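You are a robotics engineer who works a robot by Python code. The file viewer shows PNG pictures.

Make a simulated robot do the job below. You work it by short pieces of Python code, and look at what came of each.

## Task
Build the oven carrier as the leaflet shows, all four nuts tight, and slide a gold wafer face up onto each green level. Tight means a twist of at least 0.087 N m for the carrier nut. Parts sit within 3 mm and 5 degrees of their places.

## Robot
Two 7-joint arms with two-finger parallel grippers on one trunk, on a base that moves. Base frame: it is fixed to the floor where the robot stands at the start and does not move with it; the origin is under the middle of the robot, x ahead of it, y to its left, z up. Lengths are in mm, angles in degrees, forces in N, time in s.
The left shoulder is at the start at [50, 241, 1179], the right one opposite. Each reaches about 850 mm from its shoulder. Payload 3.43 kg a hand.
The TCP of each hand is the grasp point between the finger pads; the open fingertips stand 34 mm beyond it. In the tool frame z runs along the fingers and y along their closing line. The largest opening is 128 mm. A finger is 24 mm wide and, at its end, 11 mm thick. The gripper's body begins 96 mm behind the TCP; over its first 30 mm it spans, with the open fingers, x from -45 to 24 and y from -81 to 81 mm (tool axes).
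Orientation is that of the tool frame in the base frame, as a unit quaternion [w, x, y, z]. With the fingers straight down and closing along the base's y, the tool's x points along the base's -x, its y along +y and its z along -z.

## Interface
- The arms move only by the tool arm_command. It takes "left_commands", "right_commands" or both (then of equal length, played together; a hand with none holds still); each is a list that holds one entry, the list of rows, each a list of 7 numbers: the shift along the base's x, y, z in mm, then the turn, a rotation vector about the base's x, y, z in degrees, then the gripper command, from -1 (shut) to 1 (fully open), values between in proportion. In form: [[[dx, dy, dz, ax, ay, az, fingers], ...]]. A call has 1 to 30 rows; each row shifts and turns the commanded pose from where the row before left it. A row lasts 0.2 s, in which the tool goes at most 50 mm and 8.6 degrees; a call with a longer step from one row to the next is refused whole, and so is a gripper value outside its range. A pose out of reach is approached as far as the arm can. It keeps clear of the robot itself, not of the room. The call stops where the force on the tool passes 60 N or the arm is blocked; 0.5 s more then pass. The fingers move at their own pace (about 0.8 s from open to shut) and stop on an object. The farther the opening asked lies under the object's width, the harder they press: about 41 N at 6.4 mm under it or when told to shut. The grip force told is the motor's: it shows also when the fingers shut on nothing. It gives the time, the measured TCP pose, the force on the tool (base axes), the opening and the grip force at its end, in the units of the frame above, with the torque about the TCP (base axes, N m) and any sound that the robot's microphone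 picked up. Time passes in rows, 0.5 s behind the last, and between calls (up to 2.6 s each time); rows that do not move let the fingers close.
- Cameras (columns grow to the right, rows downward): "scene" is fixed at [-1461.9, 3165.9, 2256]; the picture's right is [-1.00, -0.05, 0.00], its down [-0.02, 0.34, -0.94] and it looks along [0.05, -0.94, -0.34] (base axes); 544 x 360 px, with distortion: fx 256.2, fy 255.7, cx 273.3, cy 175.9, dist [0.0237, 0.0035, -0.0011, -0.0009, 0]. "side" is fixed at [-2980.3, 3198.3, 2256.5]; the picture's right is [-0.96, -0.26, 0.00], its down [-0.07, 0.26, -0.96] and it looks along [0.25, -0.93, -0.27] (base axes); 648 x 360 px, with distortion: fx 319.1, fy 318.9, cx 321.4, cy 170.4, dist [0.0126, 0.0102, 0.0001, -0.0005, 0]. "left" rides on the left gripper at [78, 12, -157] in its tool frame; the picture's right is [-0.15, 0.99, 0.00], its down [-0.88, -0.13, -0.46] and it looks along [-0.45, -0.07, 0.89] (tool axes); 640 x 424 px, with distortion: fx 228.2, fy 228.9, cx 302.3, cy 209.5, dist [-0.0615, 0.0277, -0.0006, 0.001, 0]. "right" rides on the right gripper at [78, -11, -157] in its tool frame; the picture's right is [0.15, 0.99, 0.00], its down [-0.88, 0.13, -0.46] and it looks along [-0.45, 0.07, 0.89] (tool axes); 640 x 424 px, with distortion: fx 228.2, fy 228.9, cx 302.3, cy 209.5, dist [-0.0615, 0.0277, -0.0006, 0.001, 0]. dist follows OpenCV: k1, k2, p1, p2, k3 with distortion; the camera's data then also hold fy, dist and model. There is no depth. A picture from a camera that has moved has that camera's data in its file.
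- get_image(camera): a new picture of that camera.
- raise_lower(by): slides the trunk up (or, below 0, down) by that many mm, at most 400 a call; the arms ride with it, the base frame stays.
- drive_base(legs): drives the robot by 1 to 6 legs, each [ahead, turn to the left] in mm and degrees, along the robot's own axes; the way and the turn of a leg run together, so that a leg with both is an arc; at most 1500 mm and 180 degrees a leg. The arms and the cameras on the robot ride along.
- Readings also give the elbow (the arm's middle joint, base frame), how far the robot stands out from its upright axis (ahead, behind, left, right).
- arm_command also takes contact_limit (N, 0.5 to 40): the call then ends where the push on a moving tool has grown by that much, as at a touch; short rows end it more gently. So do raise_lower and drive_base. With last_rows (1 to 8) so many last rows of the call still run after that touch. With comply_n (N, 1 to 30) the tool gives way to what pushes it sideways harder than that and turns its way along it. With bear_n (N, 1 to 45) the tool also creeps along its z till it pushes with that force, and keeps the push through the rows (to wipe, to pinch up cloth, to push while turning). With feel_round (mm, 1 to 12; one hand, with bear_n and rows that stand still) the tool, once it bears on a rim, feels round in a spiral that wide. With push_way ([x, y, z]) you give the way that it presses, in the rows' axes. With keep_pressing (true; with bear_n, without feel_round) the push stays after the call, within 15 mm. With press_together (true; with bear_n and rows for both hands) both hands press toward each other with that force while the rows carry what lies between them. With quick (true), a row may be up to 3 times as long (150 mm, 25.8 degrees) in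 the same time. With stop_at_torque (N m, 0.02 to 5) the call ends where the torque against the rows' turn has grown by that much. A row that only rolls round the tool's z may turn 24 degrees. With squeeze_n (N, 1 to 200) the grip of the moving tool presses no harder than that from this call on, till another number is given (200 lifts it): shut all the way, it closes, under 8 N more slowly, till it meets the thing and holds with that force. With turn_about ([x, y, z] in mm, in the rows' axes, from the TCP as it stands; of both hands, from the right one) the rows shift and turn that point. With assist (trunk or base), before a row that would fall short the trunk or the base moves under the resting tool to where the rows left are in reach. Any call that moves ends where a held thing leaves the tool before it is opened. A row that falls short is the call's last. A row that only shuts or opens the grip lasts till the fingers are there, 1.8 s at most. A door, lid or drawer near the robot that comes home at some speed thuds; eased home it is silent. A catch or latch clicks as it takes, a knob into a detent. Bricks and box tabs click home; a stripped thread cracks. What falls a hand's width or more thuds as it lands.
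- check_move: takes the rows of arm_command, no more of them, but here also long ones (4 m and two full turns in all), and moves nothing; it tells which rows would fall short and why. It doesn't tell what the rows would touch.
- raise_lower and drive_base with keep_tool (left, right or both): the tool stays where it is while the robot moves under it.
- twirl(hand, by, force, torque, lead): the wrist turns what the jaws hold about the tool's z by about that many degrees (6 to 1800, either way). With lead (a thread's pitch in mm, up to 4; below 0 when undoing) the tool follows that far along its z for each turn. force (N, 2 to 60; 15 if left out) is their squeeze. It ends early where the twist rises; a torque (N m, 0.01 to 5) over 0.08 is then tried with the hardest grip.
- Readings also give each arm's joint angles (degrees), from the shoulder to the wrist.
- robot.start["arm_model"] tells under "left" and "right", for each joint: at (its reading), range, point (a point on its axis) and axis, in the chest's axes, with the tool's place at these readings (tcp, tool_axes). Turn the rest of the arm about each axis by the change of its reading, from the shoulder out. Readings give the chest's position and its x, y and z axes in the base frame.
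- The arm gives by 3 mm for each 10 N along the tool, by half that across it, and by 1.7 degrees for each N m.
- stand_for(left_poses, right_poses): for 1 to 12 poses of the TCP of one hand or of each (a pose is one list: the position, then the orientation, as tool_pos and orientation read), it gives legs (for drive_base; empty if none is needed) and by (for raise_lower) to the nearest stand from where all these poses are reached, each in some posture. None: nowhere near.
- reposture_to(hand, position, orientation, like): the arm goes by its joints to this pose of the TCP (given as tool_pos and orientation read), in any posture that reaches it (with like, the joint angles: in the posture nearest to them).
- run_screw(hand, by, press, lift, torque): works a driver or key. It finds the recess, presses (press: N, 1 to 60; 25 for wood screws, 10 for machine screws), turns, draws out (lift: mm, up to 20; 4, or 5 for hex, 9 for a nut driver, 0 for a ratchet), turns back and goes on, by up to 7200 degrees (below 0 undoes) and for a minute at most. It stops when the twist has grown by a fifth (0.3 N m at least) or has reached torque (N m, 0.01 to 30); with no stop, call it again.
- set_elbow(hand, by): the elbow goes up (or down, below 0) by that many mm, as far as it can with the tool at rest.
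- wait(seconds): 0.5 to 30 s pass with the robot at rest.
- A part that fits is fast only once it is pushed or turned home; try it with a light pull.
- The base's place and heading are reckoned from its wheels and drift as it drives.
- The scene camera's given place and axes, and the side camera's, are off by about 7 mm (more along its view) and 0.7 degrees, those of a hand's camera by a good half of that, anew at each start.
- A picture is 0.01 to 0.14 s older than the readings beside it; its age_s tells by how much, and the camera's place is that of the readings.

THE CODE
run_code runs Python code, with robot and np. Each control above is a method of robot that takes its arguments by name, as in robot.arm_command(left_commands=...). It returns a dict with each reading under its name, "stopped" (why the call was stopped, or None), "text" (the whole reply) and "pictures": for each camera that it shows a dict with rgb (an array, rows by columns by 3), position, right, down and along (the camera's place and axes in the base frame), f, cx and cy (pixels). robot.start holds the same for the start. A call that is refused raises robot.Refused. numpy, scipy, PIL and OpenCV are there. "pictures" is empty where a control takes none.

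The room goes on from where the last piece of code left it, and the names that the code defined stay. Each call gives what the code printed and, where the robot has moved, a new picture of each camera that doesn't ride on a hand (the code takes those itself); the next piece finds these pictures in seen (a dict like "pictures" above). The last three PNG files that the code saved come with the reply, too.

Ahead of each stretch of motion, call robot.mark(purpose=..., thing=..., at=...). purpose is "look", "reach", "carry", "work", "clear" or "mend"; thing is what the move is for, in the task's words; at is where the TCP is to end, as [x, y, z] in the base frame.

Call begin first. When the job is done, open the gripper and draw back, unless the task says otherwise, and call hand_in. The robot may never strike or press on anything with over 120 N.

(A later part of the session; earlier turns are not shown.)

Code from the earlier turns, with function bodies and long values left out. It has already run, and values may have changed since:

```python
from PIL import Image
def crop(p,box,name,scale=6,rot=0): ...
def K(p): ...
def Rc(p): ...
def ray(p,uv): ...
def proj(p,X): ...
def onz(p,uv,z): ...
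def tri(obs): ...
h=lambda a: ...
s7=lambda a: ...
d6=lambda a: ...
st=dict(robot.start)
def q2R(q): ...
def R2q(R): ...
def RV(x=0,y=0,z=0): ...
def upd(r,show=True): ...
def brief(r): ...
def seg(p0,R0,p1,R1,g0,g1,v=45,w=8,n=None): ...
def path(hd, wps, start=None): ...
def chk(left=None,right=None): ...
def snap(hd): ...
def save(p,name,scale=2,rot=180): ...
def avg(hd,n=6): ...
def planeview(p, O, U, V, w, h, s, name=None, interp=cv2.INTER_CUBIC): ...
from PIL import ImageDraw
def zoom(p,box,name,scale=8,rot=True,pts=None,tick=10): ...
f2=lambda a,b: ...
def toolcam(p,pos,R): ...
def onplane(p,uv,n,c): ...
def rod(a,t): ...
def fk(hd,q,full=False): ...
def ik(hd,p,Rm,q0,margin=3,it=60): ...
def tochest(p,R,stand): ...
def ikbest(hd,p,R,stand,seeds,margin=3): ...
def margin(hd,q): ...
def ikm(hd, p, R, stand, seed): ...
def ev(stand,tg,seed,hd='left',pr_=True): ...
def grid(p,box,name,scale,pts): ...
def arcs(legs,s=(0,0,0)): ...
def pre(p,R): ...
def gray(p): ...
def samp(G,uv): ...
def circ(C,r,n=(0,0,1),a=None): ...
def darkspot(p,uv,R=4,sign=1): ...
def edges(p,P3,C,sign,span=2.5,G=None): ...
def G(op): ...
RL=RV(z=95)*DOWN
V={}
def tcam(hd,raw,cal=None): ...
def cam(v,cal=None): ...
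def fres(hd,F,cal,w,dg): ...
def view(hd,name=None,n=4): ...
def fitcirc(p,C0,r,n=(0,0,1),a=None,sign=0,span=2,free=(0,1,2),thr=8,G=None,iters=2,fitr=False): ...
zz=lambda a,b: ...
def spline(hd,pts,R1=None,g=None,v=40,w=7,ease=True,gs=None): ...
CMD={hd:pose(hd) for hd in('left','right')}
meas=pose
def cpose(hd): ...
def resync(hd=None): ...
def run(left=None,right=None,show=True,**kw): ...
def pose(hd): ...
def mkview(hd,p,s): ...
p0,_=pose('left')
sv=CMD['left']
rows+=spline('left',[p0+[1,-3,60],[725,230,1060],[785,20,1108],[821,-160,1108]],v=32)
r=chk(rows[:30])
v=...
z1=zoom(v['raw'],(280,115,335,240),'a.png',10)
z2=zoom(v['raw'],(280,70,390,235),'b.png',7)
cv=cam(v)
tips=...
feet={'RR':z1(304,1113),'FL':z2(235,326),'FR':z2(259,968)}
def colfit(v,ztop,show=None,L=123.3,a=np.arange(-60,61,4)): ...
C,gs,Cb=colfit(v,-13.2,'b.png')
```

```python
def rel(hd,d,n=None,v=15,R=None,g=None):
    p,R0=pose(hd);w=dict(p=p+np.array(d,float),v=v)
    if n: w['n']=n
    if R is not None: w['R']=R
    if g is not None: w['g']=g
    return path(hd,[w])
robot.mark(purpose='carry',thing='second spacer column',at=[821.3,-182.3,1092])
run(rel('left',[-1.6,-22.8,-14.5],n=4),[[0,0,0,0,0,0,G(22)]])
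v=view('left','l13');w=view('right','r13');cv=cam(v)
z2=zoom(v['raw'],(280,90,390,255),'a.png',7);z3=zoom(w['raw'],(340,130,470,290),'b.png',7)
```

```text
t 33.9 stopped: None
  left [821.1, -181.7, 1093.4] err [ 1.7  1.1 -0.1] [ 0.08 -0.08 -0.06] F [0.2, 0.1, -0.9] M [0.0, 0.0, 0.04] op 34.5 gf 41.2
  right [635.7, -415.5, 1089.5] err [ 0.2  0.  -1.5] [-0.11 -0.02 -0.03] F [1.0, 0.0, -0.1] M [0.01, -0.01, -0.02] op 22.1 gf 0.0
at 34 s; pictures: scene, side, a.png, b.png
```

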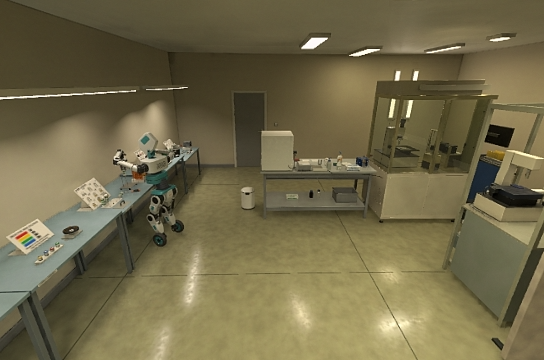

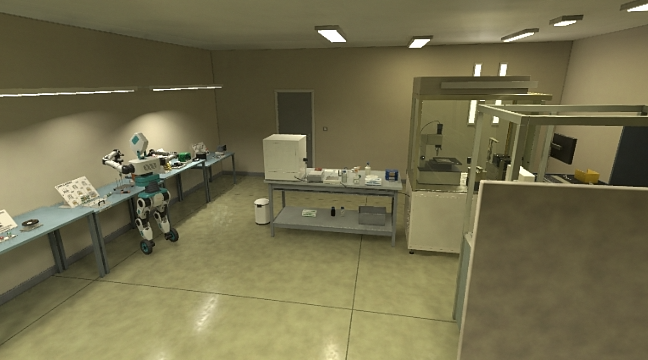

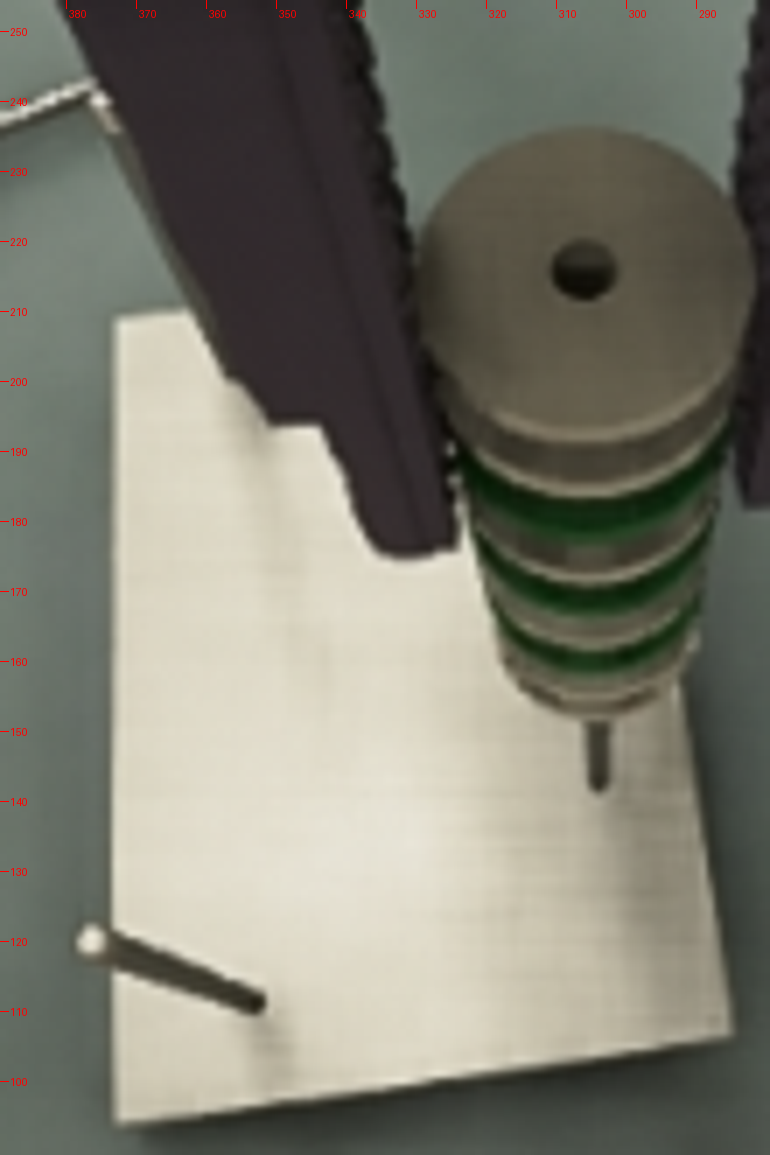

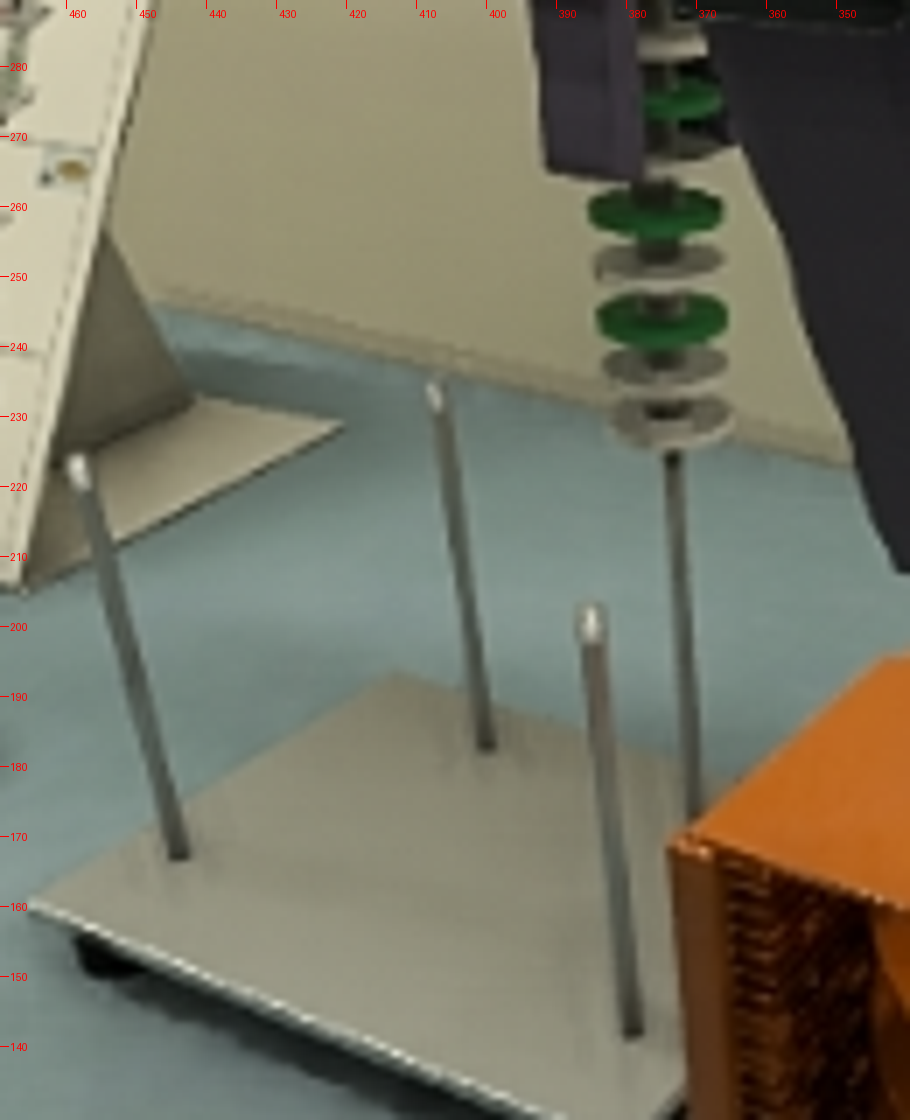

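```python
t=darkspot(v['raw'],z2(92,941),3,-1);print('FR',onz(cv,t,977.5),onz(cv,z2(255,1002),843),'RR foot',onz(cv,z2(598,779),843),'col',v['pos']+v['R'].apply(Cb))
def sideview(c,P,z0,z1,hw=30,s=8,name=None):
    d=np.array(P[:2])-c['position'][:2];d/=np.linalg.norm(d);U=np.array([d[1],-d[0],0])
    im=planeview(c,np.array([P[0],P[1],z1])-U*hw,U,[0,0,-1],2*hw,z1-z0,s)
    if name:
        I=Image.fromarray(im);dr=ImageDraw.Draw(I)
        for z in range(int(z0//10+1)*10,int(z1),10): y=(z1-z)*s;dr.line([0,y,8,y],fill='red');dr.text((10,y-5),str(z),fill='red');dr.line([hw*s,y-2,hw*s,y+2],fill='magenta')
        I.save(name)
    return im,U
def symc(im,za,zb,z1,hw,half,s=8,c0=0,rng=6):
    B=im[int((z1-zb)*s):int((z1-za)*s)].astype(float);g=np.abs(np.gradient(B,axis=1)).sum(2);best=[]
    cs=np.arange(c0-rng,c0+rng,.5/s)
    xs=np.arange(1,int(half*s))
    for c in cs:
        x=(hw+c)*s-.5;f=lambda xx:np.array([np.interp(xx,np.arange(g.shape[1]),r) for r in g[::2]])
        a,b=f(x+xs),f(x-xs);best.append((a*b).sum()/np.sqrt((a*a).sum()*(b*b).sum()))
    return cs[int(np.argmax(best))]
cw=cam(w);im,U=sideview(cw,[821.7,-182.7],880,1070,name='a.png',s=6);print(U)
for za,zb,hf in[(900,930,6),(935,968,6),(975,995,22),(995,1010,22),(1005,1025,22),(1035,1055,22)]: print(za,zb,round(symc(im,za,zb,1070,30,hf,6),2))
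```

```text
FR [ 737.57 -228.92  977.5 ] [ 737.54 -229.18  843.  ] RR foot [ 821.54 -182.08  843.  ] col [ 821.5  -182.08  983.3 ]
[ 0.66 -0.75  0.  ]
900 930 0.17
935 968 0.17
975 995 -0.0
995 1010 -0.17
1005 1025 -0.17
1035 1055 -0.33
at 34 s; pictures: a.png
```

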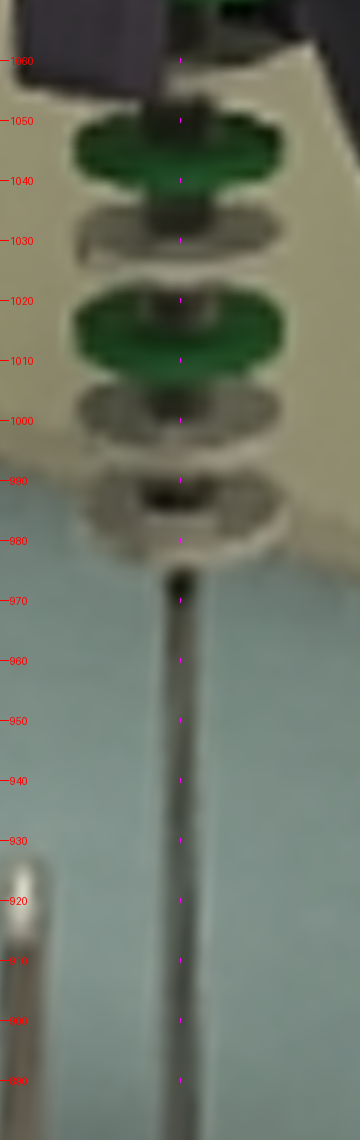

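```python
robot.mark(purpose='work',thing='spacer column onto the rear right rod',at=[821.2,-182,953])
r=run(rel('left',[0,-0.2,-24],v=4),contact_limit=4)
if not r['stopped']:
    r=run(rel('left',[0,0,-108],v=9),comply_n=3)
    w=view('right','r14');sideview(cam(w),[821.7,-182.7],830,1070,name='a.png',s=4)
    v=view('left','l14');zoom(v['raw'],(260,90,400,270),'b.png',5)
```

```text
t 35.7 stopped: None
  left [821.0, -182.4, 1069.6] err [1.6 0.6 0.1] [ 0.   -0.   -0.06] F [-0.1, 0.3, 0.1] M [-0.01, -0.01, 0.0] op 34.5 gf 40.6
t 38.5 stopped: None
  left [820.5, -181.6, 962.4] err [1.1 1.4 0.9] [ 0.   -0.   -0.06] F [-1.4, -0.9, -0.4] M [-0.02, -0.03, 0.03] op 34.5 gf 40.8
at 39 s; pictures: scene, side, a.png, b.png
```

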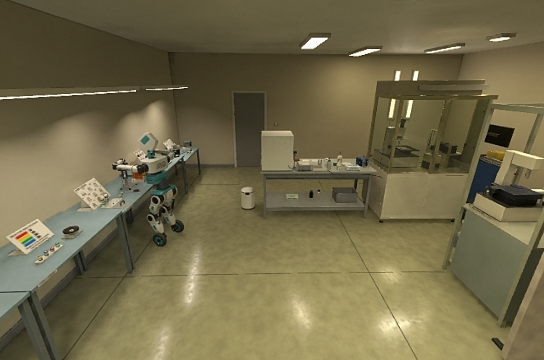

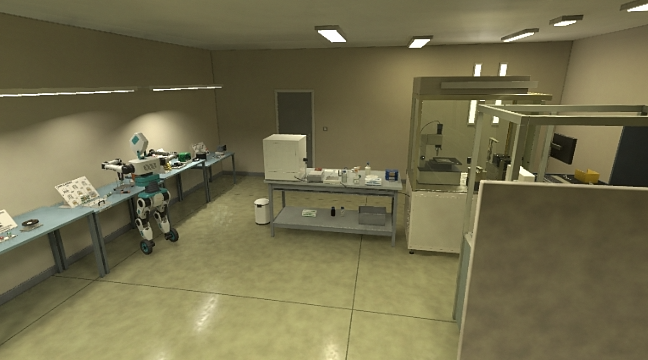

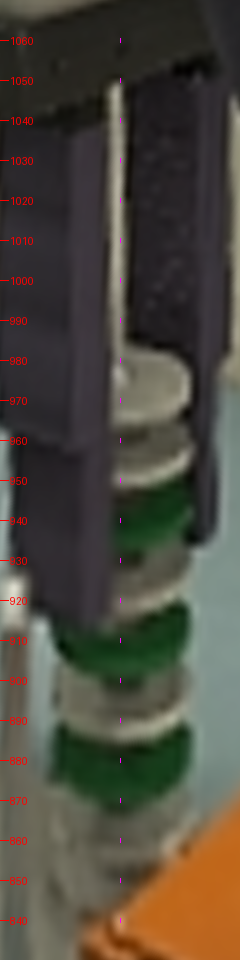

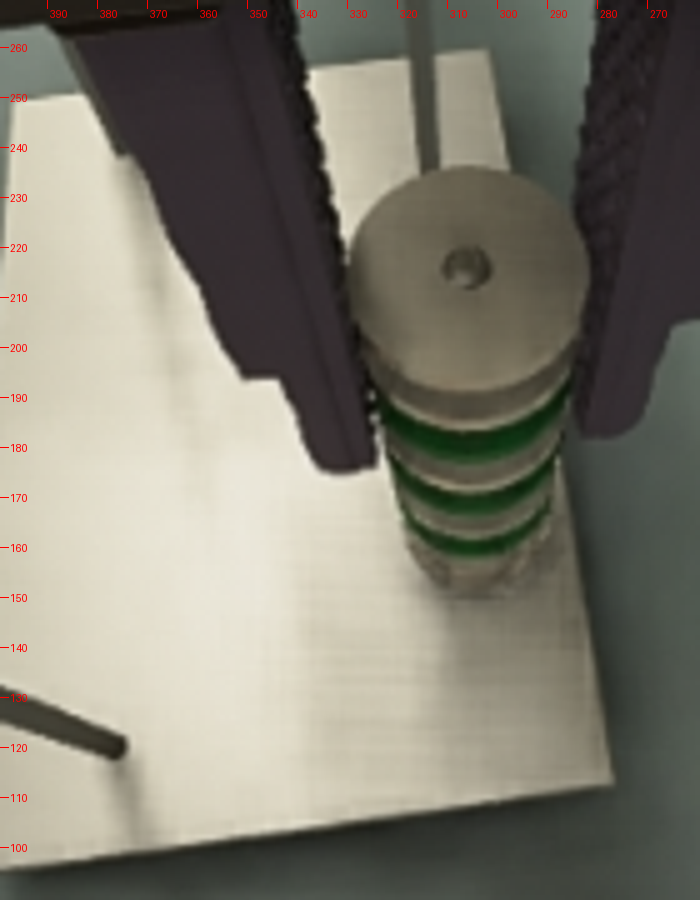

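```python
r=run(rel('left',[0,0,-14],v=2.5),contact_limit=4)
zseat=st['left_tool_pos'][2]
if r['stopped']:
    robot.mark(purpose='clear',thing='spacer column',at=[821,-182,1025])
    run([[0,0,0,0,0,0,G(56)]])
    v=view('left','l15');zoom(v['raw'],(260,90,400,270),'b.png',5)
    robot.mark(purpose='reach',thing='third spacer column',at=[701,411.5,992])
    p0,_=pose('left')
    rows=spline('left',[p0+[0,0,40],p0+[-2,10,78],[790,-20,1045],[715,300,1015],[701.2,411.3,992]],R1=RL,v=45)
    print(len(rows));run(rows)
    v=view('left','l16');z1=zoom(v['raw'],(240,110,380,280),'a.png',5)
```

```text
t 40.0 stopped: stopped in row 5 (left hand): the force on the tool changed by as much as was asked; the commanded pose now lies on the row's line, as far along as the tool got
  left [820.6, -180.2, 955.9] err [0.1 1.4 7.5] [0. 0. 0.] F [-0.6, -0.3, 0.3] M [0.02, 0.03, 0.04] op 34.5 gf 41.2
   ["stopped in row 5 (left hand): the force on the tool changed by as much as was asked; the commanded pose now lies on the row's line, as far along as the tool got"]
t 41.2 stopped: None
  left [820.6, -180.2, 955.8] err [ 0.   0.  -0.1] [0. 0. 0.] F [0.23, 0.11, 0.16] M [0.01, 0.0, -0.04] op 55.7 gf 0.0
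18
t 45.2 stopped: None
  left [699.8, 409.8, 992.1] err [-1.4 -1.5  0.1] [-0.08  0.08 -0.06] F [0.4, -0.5, -0.4] M [0.03, 0.01, 0.0] op 55.7 gf 0.1
at 45 s; pictures: scene, side, b.png, a.png
```

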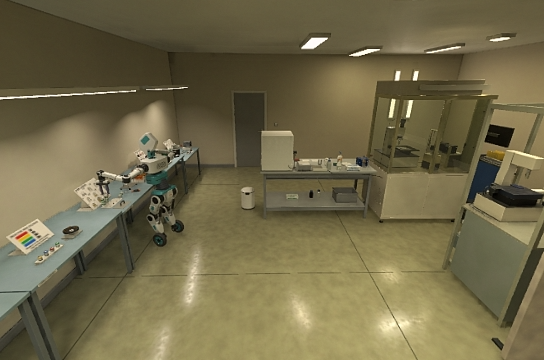

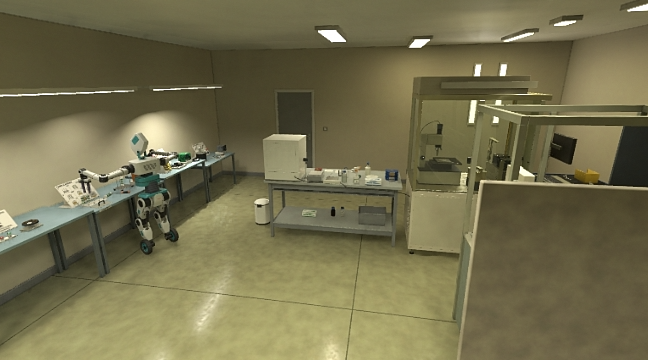

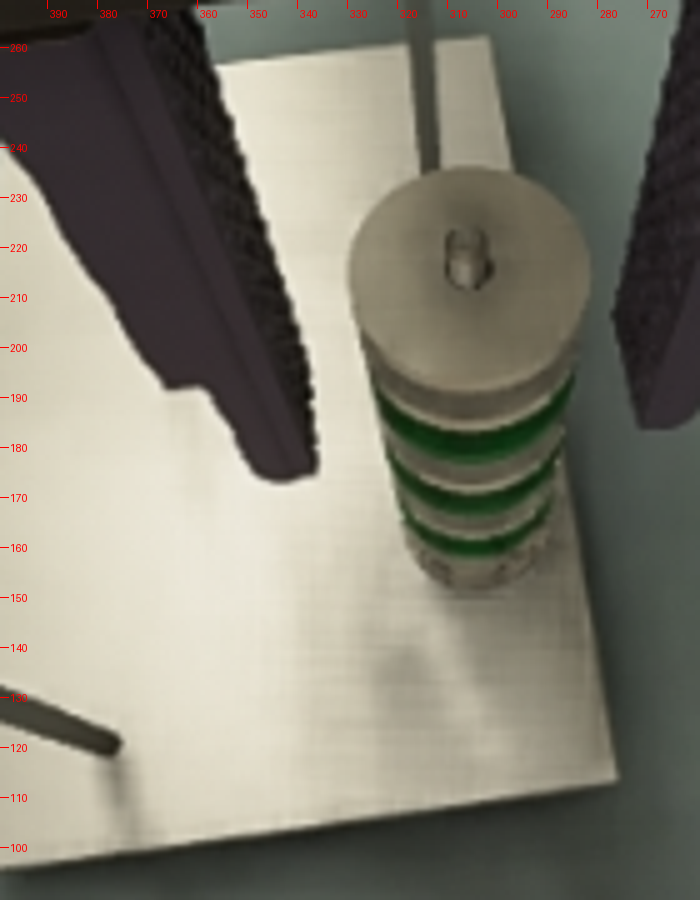

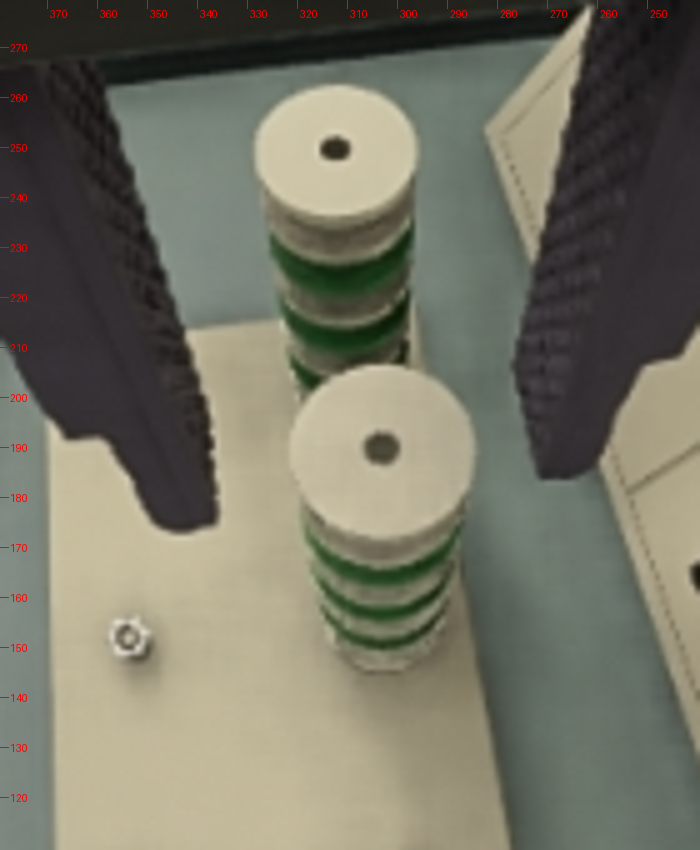

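```python
def resync(hd=None,keepxy=False):
    for k in([hd] if hd else ['left','right']): CMD[k]=meas(k)
def colpick(v,guess,name,target,via):
    hh=darkspot(v['raw'],proj(cam(v),[guess[0],guess[1],949])[0],5);c=onz(cam(v),hh,949);print('column',c)
    d=c-v['pos'];d[2]=936-pose('left')[0][2]
    run(rel('left',d,v=19))
    v=view('left',name);C=fitcirc(tcam('left',v['raw']),[0,0,v['pos'][2]-949 if False else -(949-v['pos'][2])],17.5,free=(0,1),a=np.arange(90,271,5),span=4)[0];print('in tool',C)
    if abs(C[1])>1.6 or abs(C[0])>3: return False
    run([[0,0,0,0,0,0,-1]])
    zt=-(949-st['left_tool_pos'][2])
    robot.mark(purpose='carry',thing='spacer column',at=list(map(float,target)))
    p0,_=pose('left');rows=[[0,0,4,0,0,0,-1],[0,0,9,0,0,0,-1],[0,0,14,0,0,0,-1]]
    sv=CMD['left'];CMD['left']=(p0+[0,0,27],sv[1])
    rows+=spline('left',[p0+[1,-3,60]]+via+[target],v=36);CMD['left']=sv
    r=run(rows);return zt
print(onz(cam(v),darkspot(v['raw'],z1(335,148),4),949))
zt=colpick(v,[701.2,411.5],'l17',[815,-76,1108],[[718,300,1055],[785,60,1108]]);print(zt)
v=view('left','l18');w=view('right','r18');z2=zoom(v['raw'],(280,30,400,245),'a.png',6)
```

```text
[696.04 481.63 949.  ]
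column [701.83 412.02 949.  ]
t 46.3 stopped: None
  left [702.9, 412.8, 934.7] err [-0.33 -0.72 -1.3 ] [0.08 0.08 0.11] F [0.1, -0.4, -0.3] M [0.02, -0.04, 0.01] op 55.7 gf 0.1
in tool [  0.69   1.02 -14.3 ]
t 47.0 stopped: None
  left [702.7, 411.1, 935.7] err [-0.53 -2.42 -0.3 ] [0.08 0.08 0.11] F [0.04, -0.11, -0.09] M [-0.01, -0.03, -0.02] op 34.5 gf 40.8
t 51.7 stopped: None
  left [815.1, -77.7, 1106.8] err [ 0.1 -1.7 -1.2] [0.08 0.08 0.11] F [0.0, 0.1, -1.4] M [0.01, -0.02, 0.02] op 34.5 gf 40.7
-13.299999999999955
at 52 s; pictures: scene, side, a.png
```

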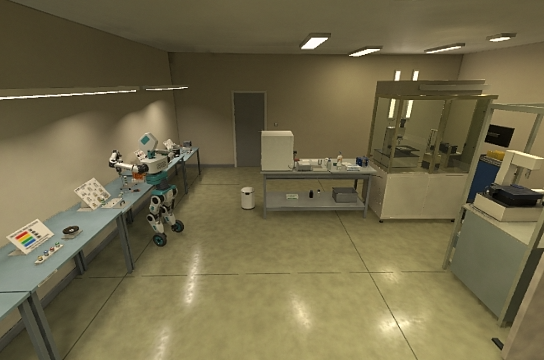

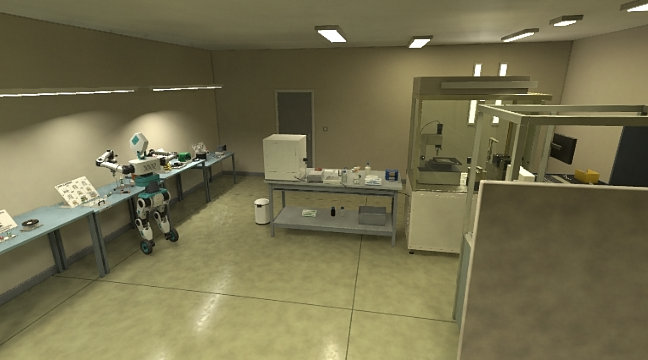

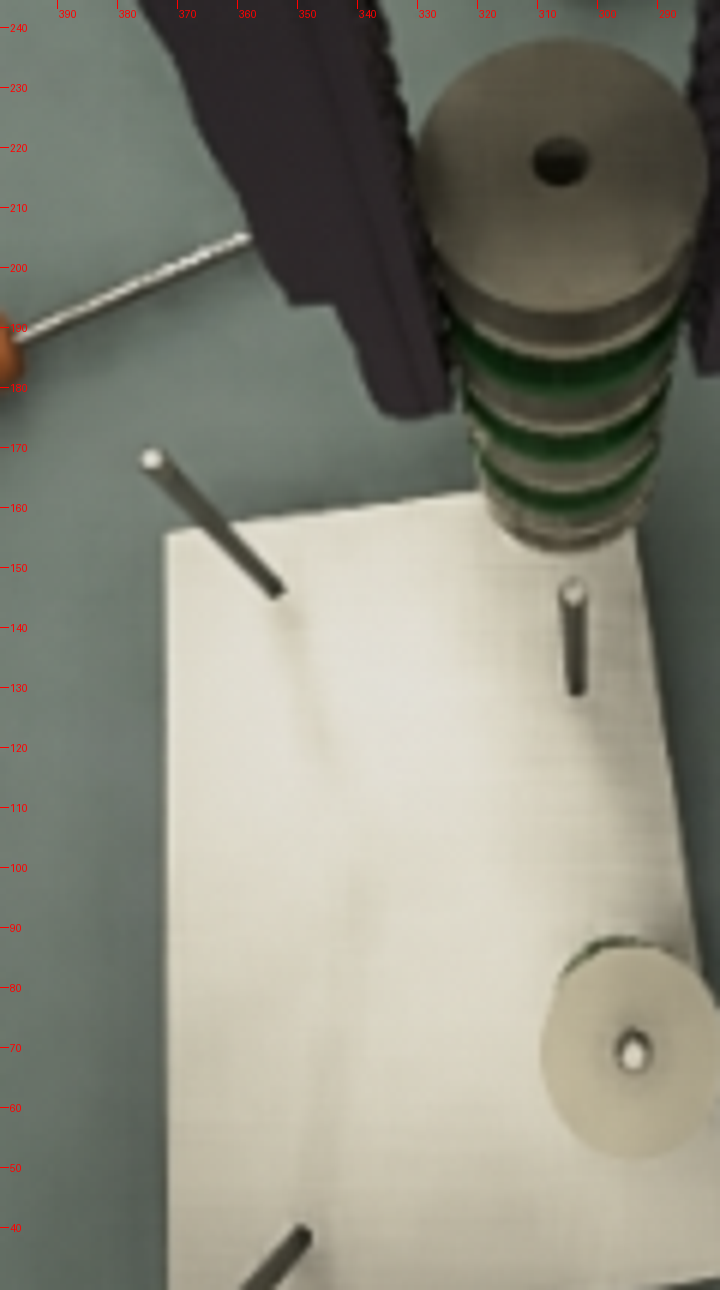

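```python
cv=cam(v)
tip=darkspot(v['raw'],z2(574,594),2.2,-1);T=onz(cv,tip,977.5);print('RL',T,onz(cv,z2(576,687),845),'FL',onz(cv,darkspot(v['raw'],z2(151,458),2.5,-1),977.5),'RR',onz(cv,z2(633,1056),977.5))
C,gs,Cb=colfit(v,zt)
B=v['pos']+v['R'].apply(Cb);print(B)
d=T-B;d[2]=982.5-B[2];print(d)
robot.mark(purpose='carry',thing='spacer column',at=(v['pos']+d).tolist())
run(rel('left',d,n=4))
def checkcol(name,T,Cb,zs=((900,930,6),(935,968,6),(975,995,22),(995,1010,22),(1005,1025,22),(1035,1055,22))):
    v=view('left','l'+name);w=view('right','r'+name);cv=cam(v)
    im,U=sideview(cam(w),T,880,1070,name='a.png',s=6);print('right view',U,[round(symc(im,za,zb,1070,30,hf,6),2) for za,zb,hf in zs])
    B=v['pos']+v['R'].apply(Cb);im,U=sideview(cv,B,820,1050,name=None,s=6);print('left view',B,U,[round(symc(im,za,zb,1050,30,hf,6),2) for za,zb,hf in[(850,890,6),(915,960,22)]])
    return v,w
v,w=checkcol('19',T,Cb);z2=zoom(v['raw'],(280,70,400,245),'b.png',6)
```

```text
RL [814.81 -98.61 977.5 ] [814.62 -98.78 845.  ] FL [725.38 -65.04 977.5 ] RR [ 820.71 -181.92  977.5 ]
top [ -0.73  -0.03 -13.3 ] 0.019082682587562814 33
green 2 [-0.24  0.05 20.53] 0.11285498080400405 31
green 4 [-0.2   0.2  50.35] 0.11471071017323936 29
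green 6 [ 0.23  0.2  80.18] 0.10350196129285849 30
bottom [ -0.21   0.58 110.  ] 0.14588835747556014 31
[814.34 -77.4  996.8 ]
[  0.47 -21.21 -14.3 ]
t 52.9 stopped: None
  left [815.9, -97.4, 1093.1] err [ 0.43 -0.19 -0.6 ] [0.15 0.17 0.11] F [-0.2, 0.2, -0.8] M [0.01, -0.01, -0.02] op 34.5 gf 41.1
right view [ 0.76 -0.65  0.  ] [np.float64(0.5), np.float64(0.5), np.float64(0.83), np.float64(0.83), np.float64(0.83), np.float64(1.33)]
left view [814.98 -96.95 983.1 ] [ 1.   -0.01  0.  ] [np.float64(-0.0), np.float64(0.33)]
at 53 s; pictures: scene, side, a.png, b.png
```

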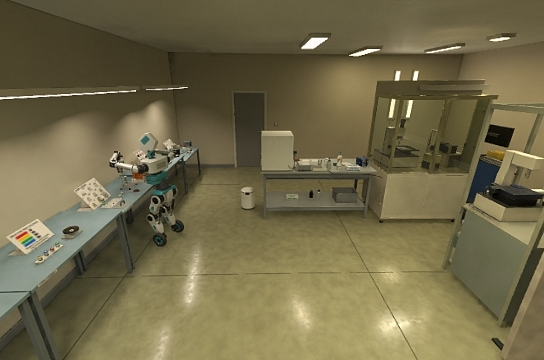

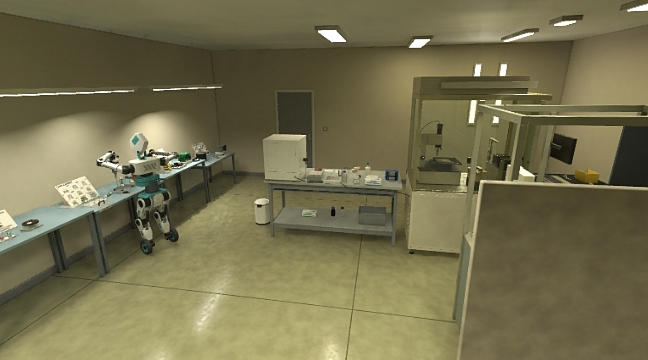

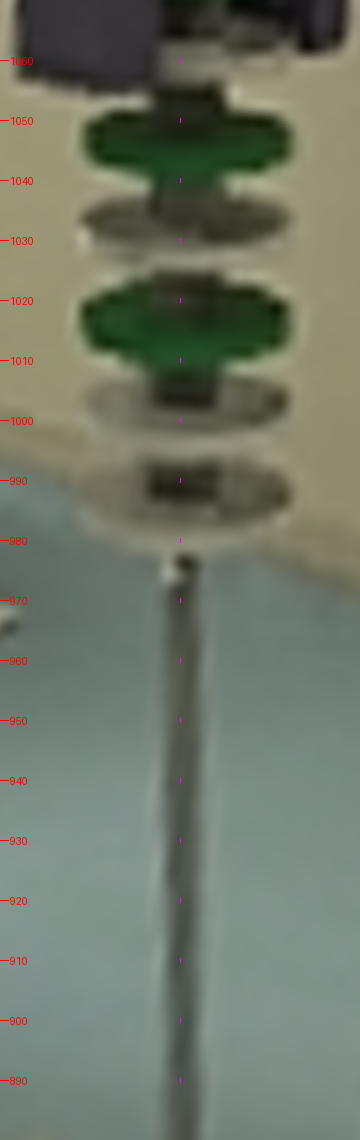

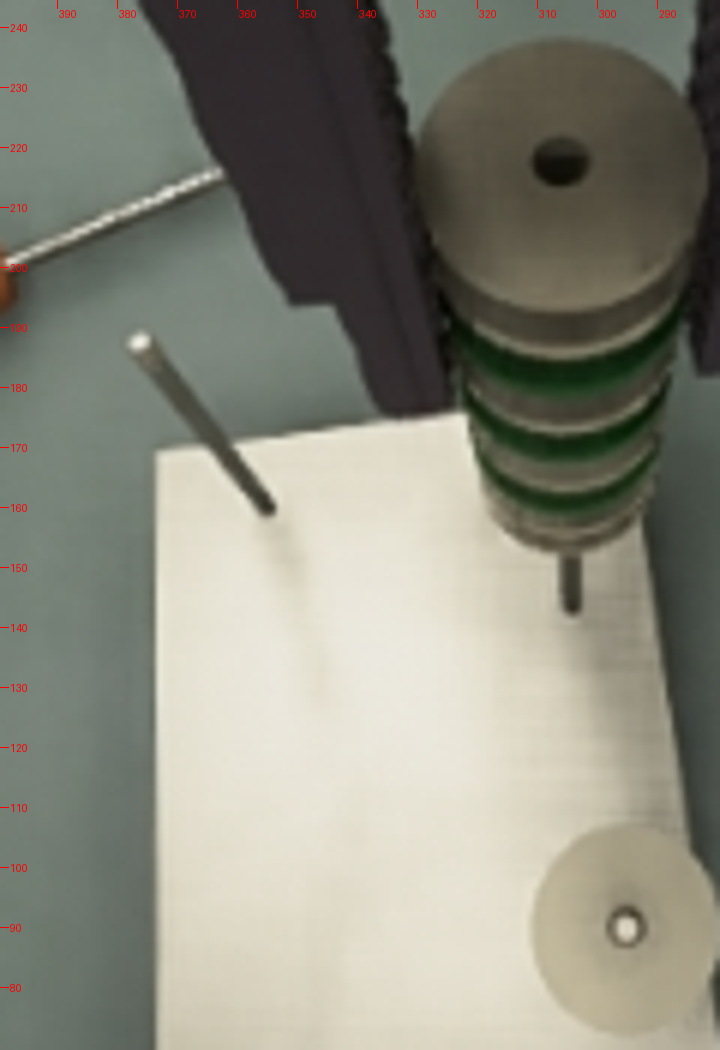

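```python
def colinsert(what,zseat,dxy=(0,0)):
    p,_=pose('left');robot.mark(purpose='work',thing='spacer column onto the '+what,at=[float(p[0]),float(p[1]),zseat])
    r=run(rel('left',[dxy[0],dxy[1],-20],v=4),contact_limit=4)
    if r['stopped']: return False
    r=run(rel('left',[0,0,zseat+4-st['left_tool_pos'][2]],v=11),comply_n=3)
    if r['stopped']: return False
    r=run(rel('left',[0,0,-9],v=2),contact_limit=4)
    return bool(r['stopped']) and abs(st['left_tool_pos'][2]-zseat)<2.5
ok=colinsert('rear left rod',955.8,(-0.2,0.1));print(ok)
if ok:
    p0,_=pose('left');robot.mark(purpose='clear',thing='spacer column',at=[815,-98,1025])
    run([[0,0,0,0,0,0,G(56)]]);view('left','l20')
    robot.mark(purpose='reach',thing='fourth spacer column',at=[696,481.5,992])
    rows=spline('left',[p0+[0,0,40],p0+[-2,10,75],[785,60,1040],[710,370,1012],[696.5,482,992]],R1=RL,v=45)
    run(rows);v=view('left','l21')
    zt=colpick(v,[696,481.6],'l22',[736,-207,1108],[[712,370,1055],[745,100,1108]]);print(zt)
    v=view('left','l23');w=view('right','r23');z2=zoom(v['raw'],(200,90,360,265),'a.png',6)
```

```text
t 54.8 stopped: stopped in row 6 (left hand): the force on the tool changed by as much as was asked; the commanded pose now lies on the row's line, as far along as the tool got
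  left [814.1, -98.8, 1078.4] err [-1.17 -1.69  4.7 ] [0.15 0.17 0.11] F [-0.7, 0.0, -0.6] M [-0.02, 0.03, 0.01] op 34.5 gf 41.1
   ["stopped in row 6 (left hand): the force on the tool changed by as much as was asked; the commanded pose now lies on the row's line, as far along as the tool got"]
False
at 55 s; pictures: scene, side
```

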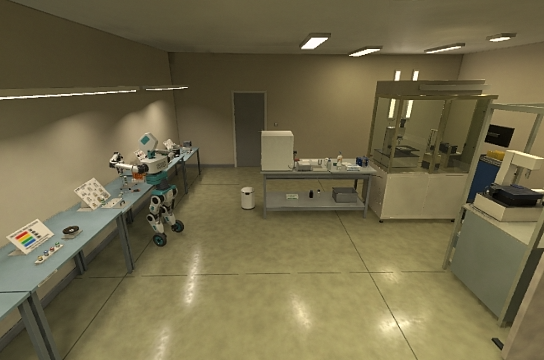

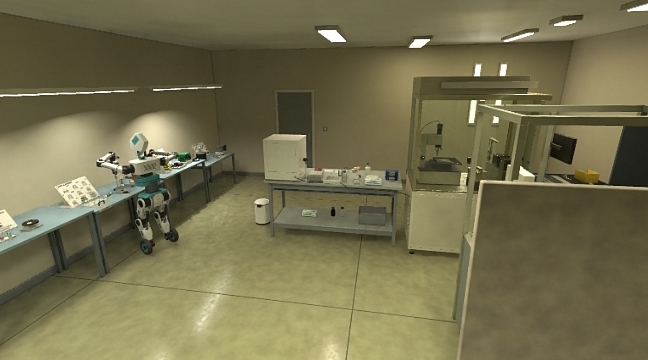

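```python
v,w=checkcol('19b',T,Cb,zs=((900,930,6),(930,955,6),(962,982,22),(990,1012,22),(1020,1042,22)));z2=zoom(v['raw'],(280,70,400,245),'b.png',6)
_=colfit(v,zt)
```

```text
right view [ 0.76 -0.65  0.  ] [np.float64(0.5), np.float64(0.5), np.float64(1.0), np.float64(1.17), np.float64(1.0)]
left view [813.18 -98.35 968.4 ] [ 1.   -0.01  0.  ] [np.float64(0.08), np.float64(0.33)]
top [ -0.75  -0.04 -13.3 ] 0.08765243761256297 33
green 2 [-0.43  0.25 20.53] 0.10590224180255343 31
green 4 [-0.19  0.29 50.35] 0.1829022596738637 29
green 6 [ 0.28  0.19 80.18] 0.0994602246946231 31
bottom [ -0.13   0.6  110.  ] 0.10461024897679225 31
at 55 s; pictures: a.png, b.png
```

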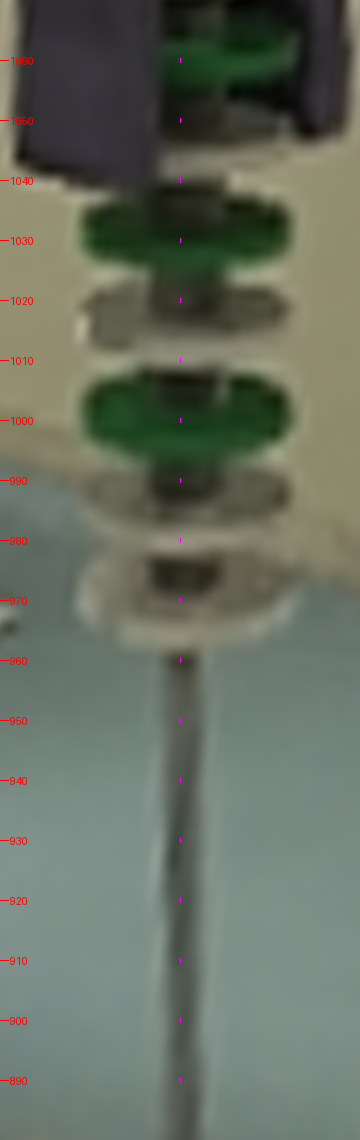

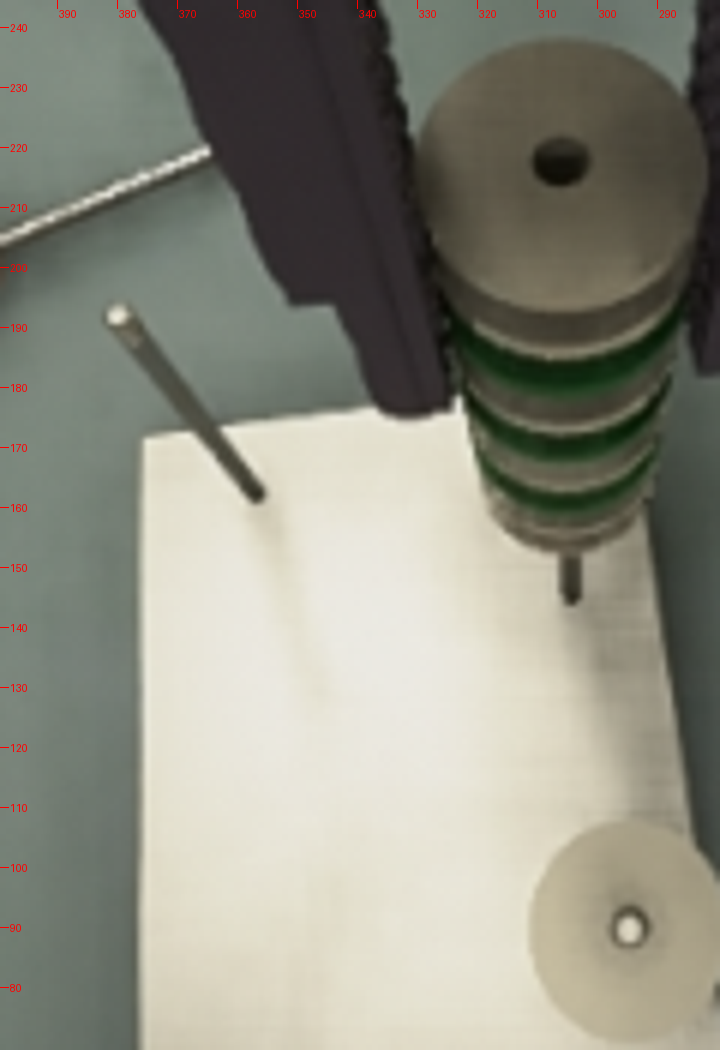

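```python
def colinsert(what,zseat,dxy=(0,0),first=20):
    p,_=pose('left');robot.mark(purpose='work',thing='spacer column onto the '+what,at=[float(p[0]),float(p[1]),zseat])
    r=run(rel('left',[dxy[0],dxy[1],0],n=1)*(1 if np.linalg.norm(dxy)>0 else 0)+[[0,0,-first/5,0,0,0,-1]]*5,contact_limit=8)
    if r['stopped']: return False
    r=run(rel('left',[0,0,zseat+4-st['left_tool_pos'][2]],v=11),comply_n=3)
    if r['stopped']: return False
    r=run(rel('left',[0,0,-9],v=2),contact_limit=4)
    return bool(r['stopped']) and abs(st['left_tool_pos'][2]-zseat)<2.5
ok=colinsert('rear left rod',955.8,(-0.3,0.3),12);print(ok)
if ok:
    p0,_=pose('left');robot.mark(purpose='clear',thing='spacer column',at=[815,-98,1025])
    run([[0,0,0,0,0,0,G(56)]]);view('left','l20')
    robot.mark(purpose='reach',thing='fourth spacer column',at=[696,481.5,992])
    rows=spline('left',[p0+[0,0,40],p0+[-2,10,75],[785,60,1040],[710,370,1012],[696.5,482,992]],R1=RL,v=45)
    run(rows);v=view('left','l21')
    zt=colpick(v,[696,481.6],'l22',[736,-207,1108],[[712,370,1055],[745,100,1108]]);print(zt)
    v=view('left','l23');w=view('right','r23');z2=zoom(v['raw'],(200,90,360,265),'a.png',6)
```

```text
t 56.3 stopped: None
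  left [814.8, -99.4, 1066.2] err [ 1.  -0.9 -0.2] [-0.    0.   -0.16] F [0.8, -0.1, -0.5] M [0.02, -0.03, -0.01] op 34.5 gf 41.1
t 58.7 stopped: None
  left [815.5, -97.7, 960.1] err [1.7 0.8 0.1] [0. 0. 0.] F [0.3, 0.7, -0.2] M [-0.01, 0.03, 0.02] op 34.5 gf 40.3
t 60.4 stopped: stopped in row 5 (left hand): the force on the tool changed by as much as was asked; the commanded pose now lies on the row's line, as far along as the tool got
  left [813.8, -97.8, 954.5] err [-1.7 -0.1  3.4] [0. 0. 0.] F [0.4, 0.6, -0.2] M [-0.02, 0.01, 0.0] op 34.5 gf 41.1
   ["stopped in row 5 (left hand): the force on the tool changed by as much as was asked; the commanded pose now lies on the row's line, as far along as the tool got"]
True
t 61.1 stopped: None
  left [813.8, -97.8, 954.5] err [0. 0. 0.] [0. 0. 0.] F [0.11, -0.17, 0.39] M [-0.03, 0.01, 0.0] op 55.5 gf 0.1
t 64.9 stopped: None
  left [697.3, 482.3, 992.3] err [0.8 0.3 0.3] [-0.56 -0.27 -0.06] F [-0.2, 0.3, -0.7] M [0.06, 0.0, 0.0] op 55.5 gf 0.0
column [696.06 481.54 949.  ]
t 66.0 stopped: None
  left [695.5, 481.1, 935.4] err [ 0.24 -0.14 -0.6 ] [-0.32 -0.18 -0.06] F [-0.4, -0.2, -0.5] M [0.01, -0.01, 0.03] op 55.5 gf 0.1
in tool [ -0.62   0.4  -13.6 ]
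t 67.1 stopped: None
  left [695.4, 481.1, 935.4] err [ 0.14 -0.14 -0.6 ] [-0.32 -0.18 -0.06] F [0.23, -0.09, 0.38] M [0.01, 0.02, -0.01] op 34.6 gf 41.0
t 74.0 stopped: None
  left [740.8, -103.3, 1107.5] err [  4.8 103.7  -0.5] [-0.39 -0.26 -0.38] F [1.4, -0.3, -1.0] M [0.03, 0.02, 0.0] op 34.6 gf 40.8
-13.600000000000023
at 74 s; pictures: scene, side, a.png
```

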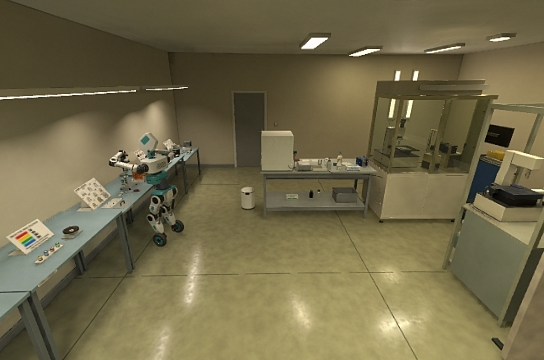

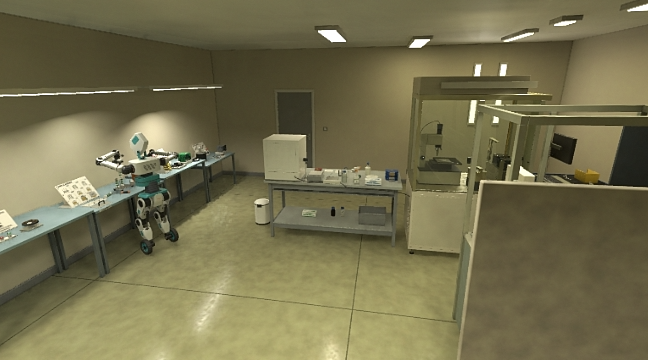

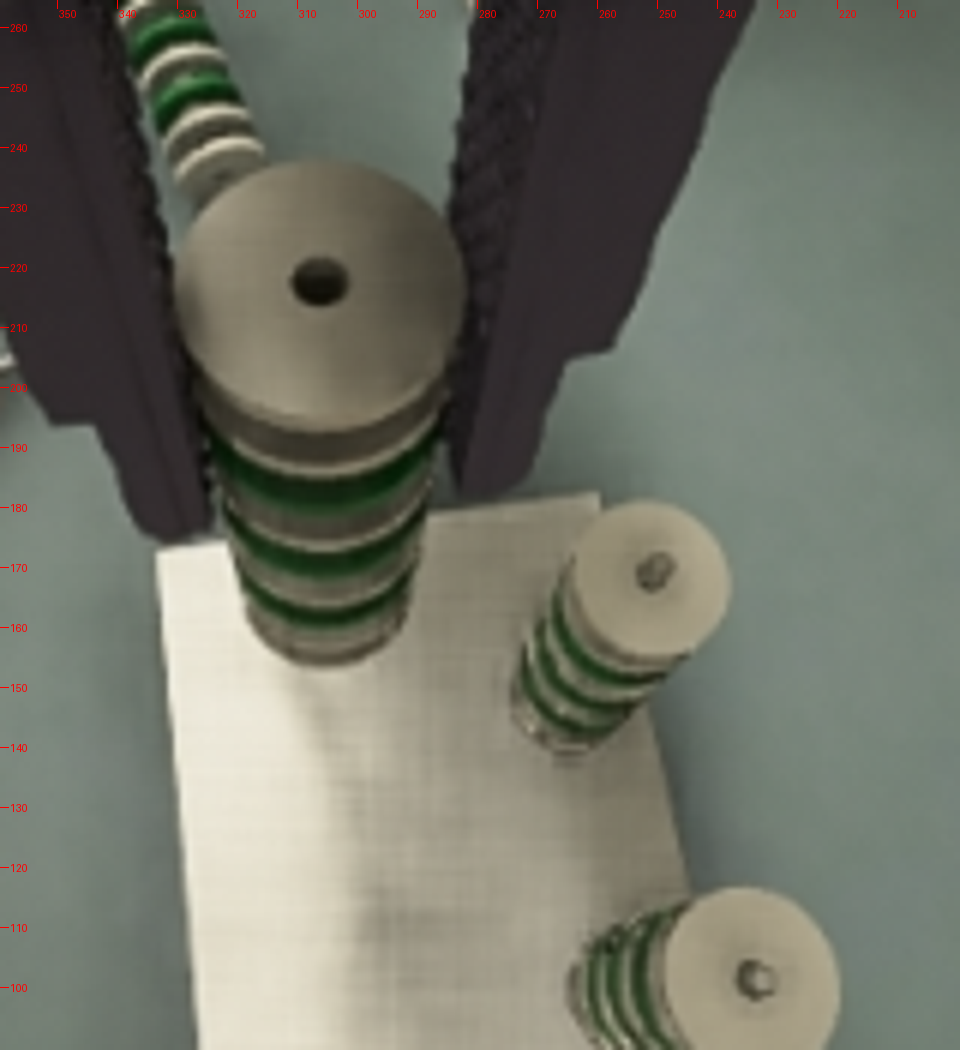

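```python
print(st['text']);save(v['raw'],'l.png');save(w['raw'],'r.png')
```

```text
clock: 74.0
left_tool_pos: [740.8, -103.3, 1107.5]
left_orientation: [0.001, 0.735, -0.678, 0.004]
left_ft_force: [1.4, -0.3, -1.0]
left_moment: [0.03, 0.02, 0.0]
left_opening: 34.6
left_grip_force: 40.8
left_joint angles: [-65.6, 146.6, 88.8, 98.7, -68.0, 98.3, -3.1]
left_elbow: [681.3, 185.3, 1287.8]
left hand out of reach, approached as far as the arm can: row 23 (row 23: joint 1, 2 at its end (1 is at the shoulder); short by 37.0 mm and 0.0 degrees)
right_tool_pos: [635.7, -415.5, 1089.6]
right_orientation: [0.3, -0.147, 0.941, 0.046]
right_ft_force: [-1.0, 0.7, -0.8]
right_moment: [-0.03, -0.02, -0.01]
right_opening: 22.1
right_grip_force: 0.0
right_joint angles: [94.7, 71.5, -69.9, 135.2, -90.3, 76.2, -146.7]
right_elbow: [312.3, -667.9, 1196.3]
left joints allow a turn about the tool's z of: [170.0, -170.0]
trunk travel left (down, up): [-350.0, 51.0]
robot x, y, heading: [290.0, -113.9, -15.6]
stands out: [500.0, 280.0, 454.0, 593.0]
chest position: [292.1, -114.7, 1178.1]
chest axes: [[0.9642, -0.2653, -0.0001], [0.2653, 0.9642, 0.0001], [0.0001, -0.0001, 1.0]]
at 74 s; pictures: l.png, r.png
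```

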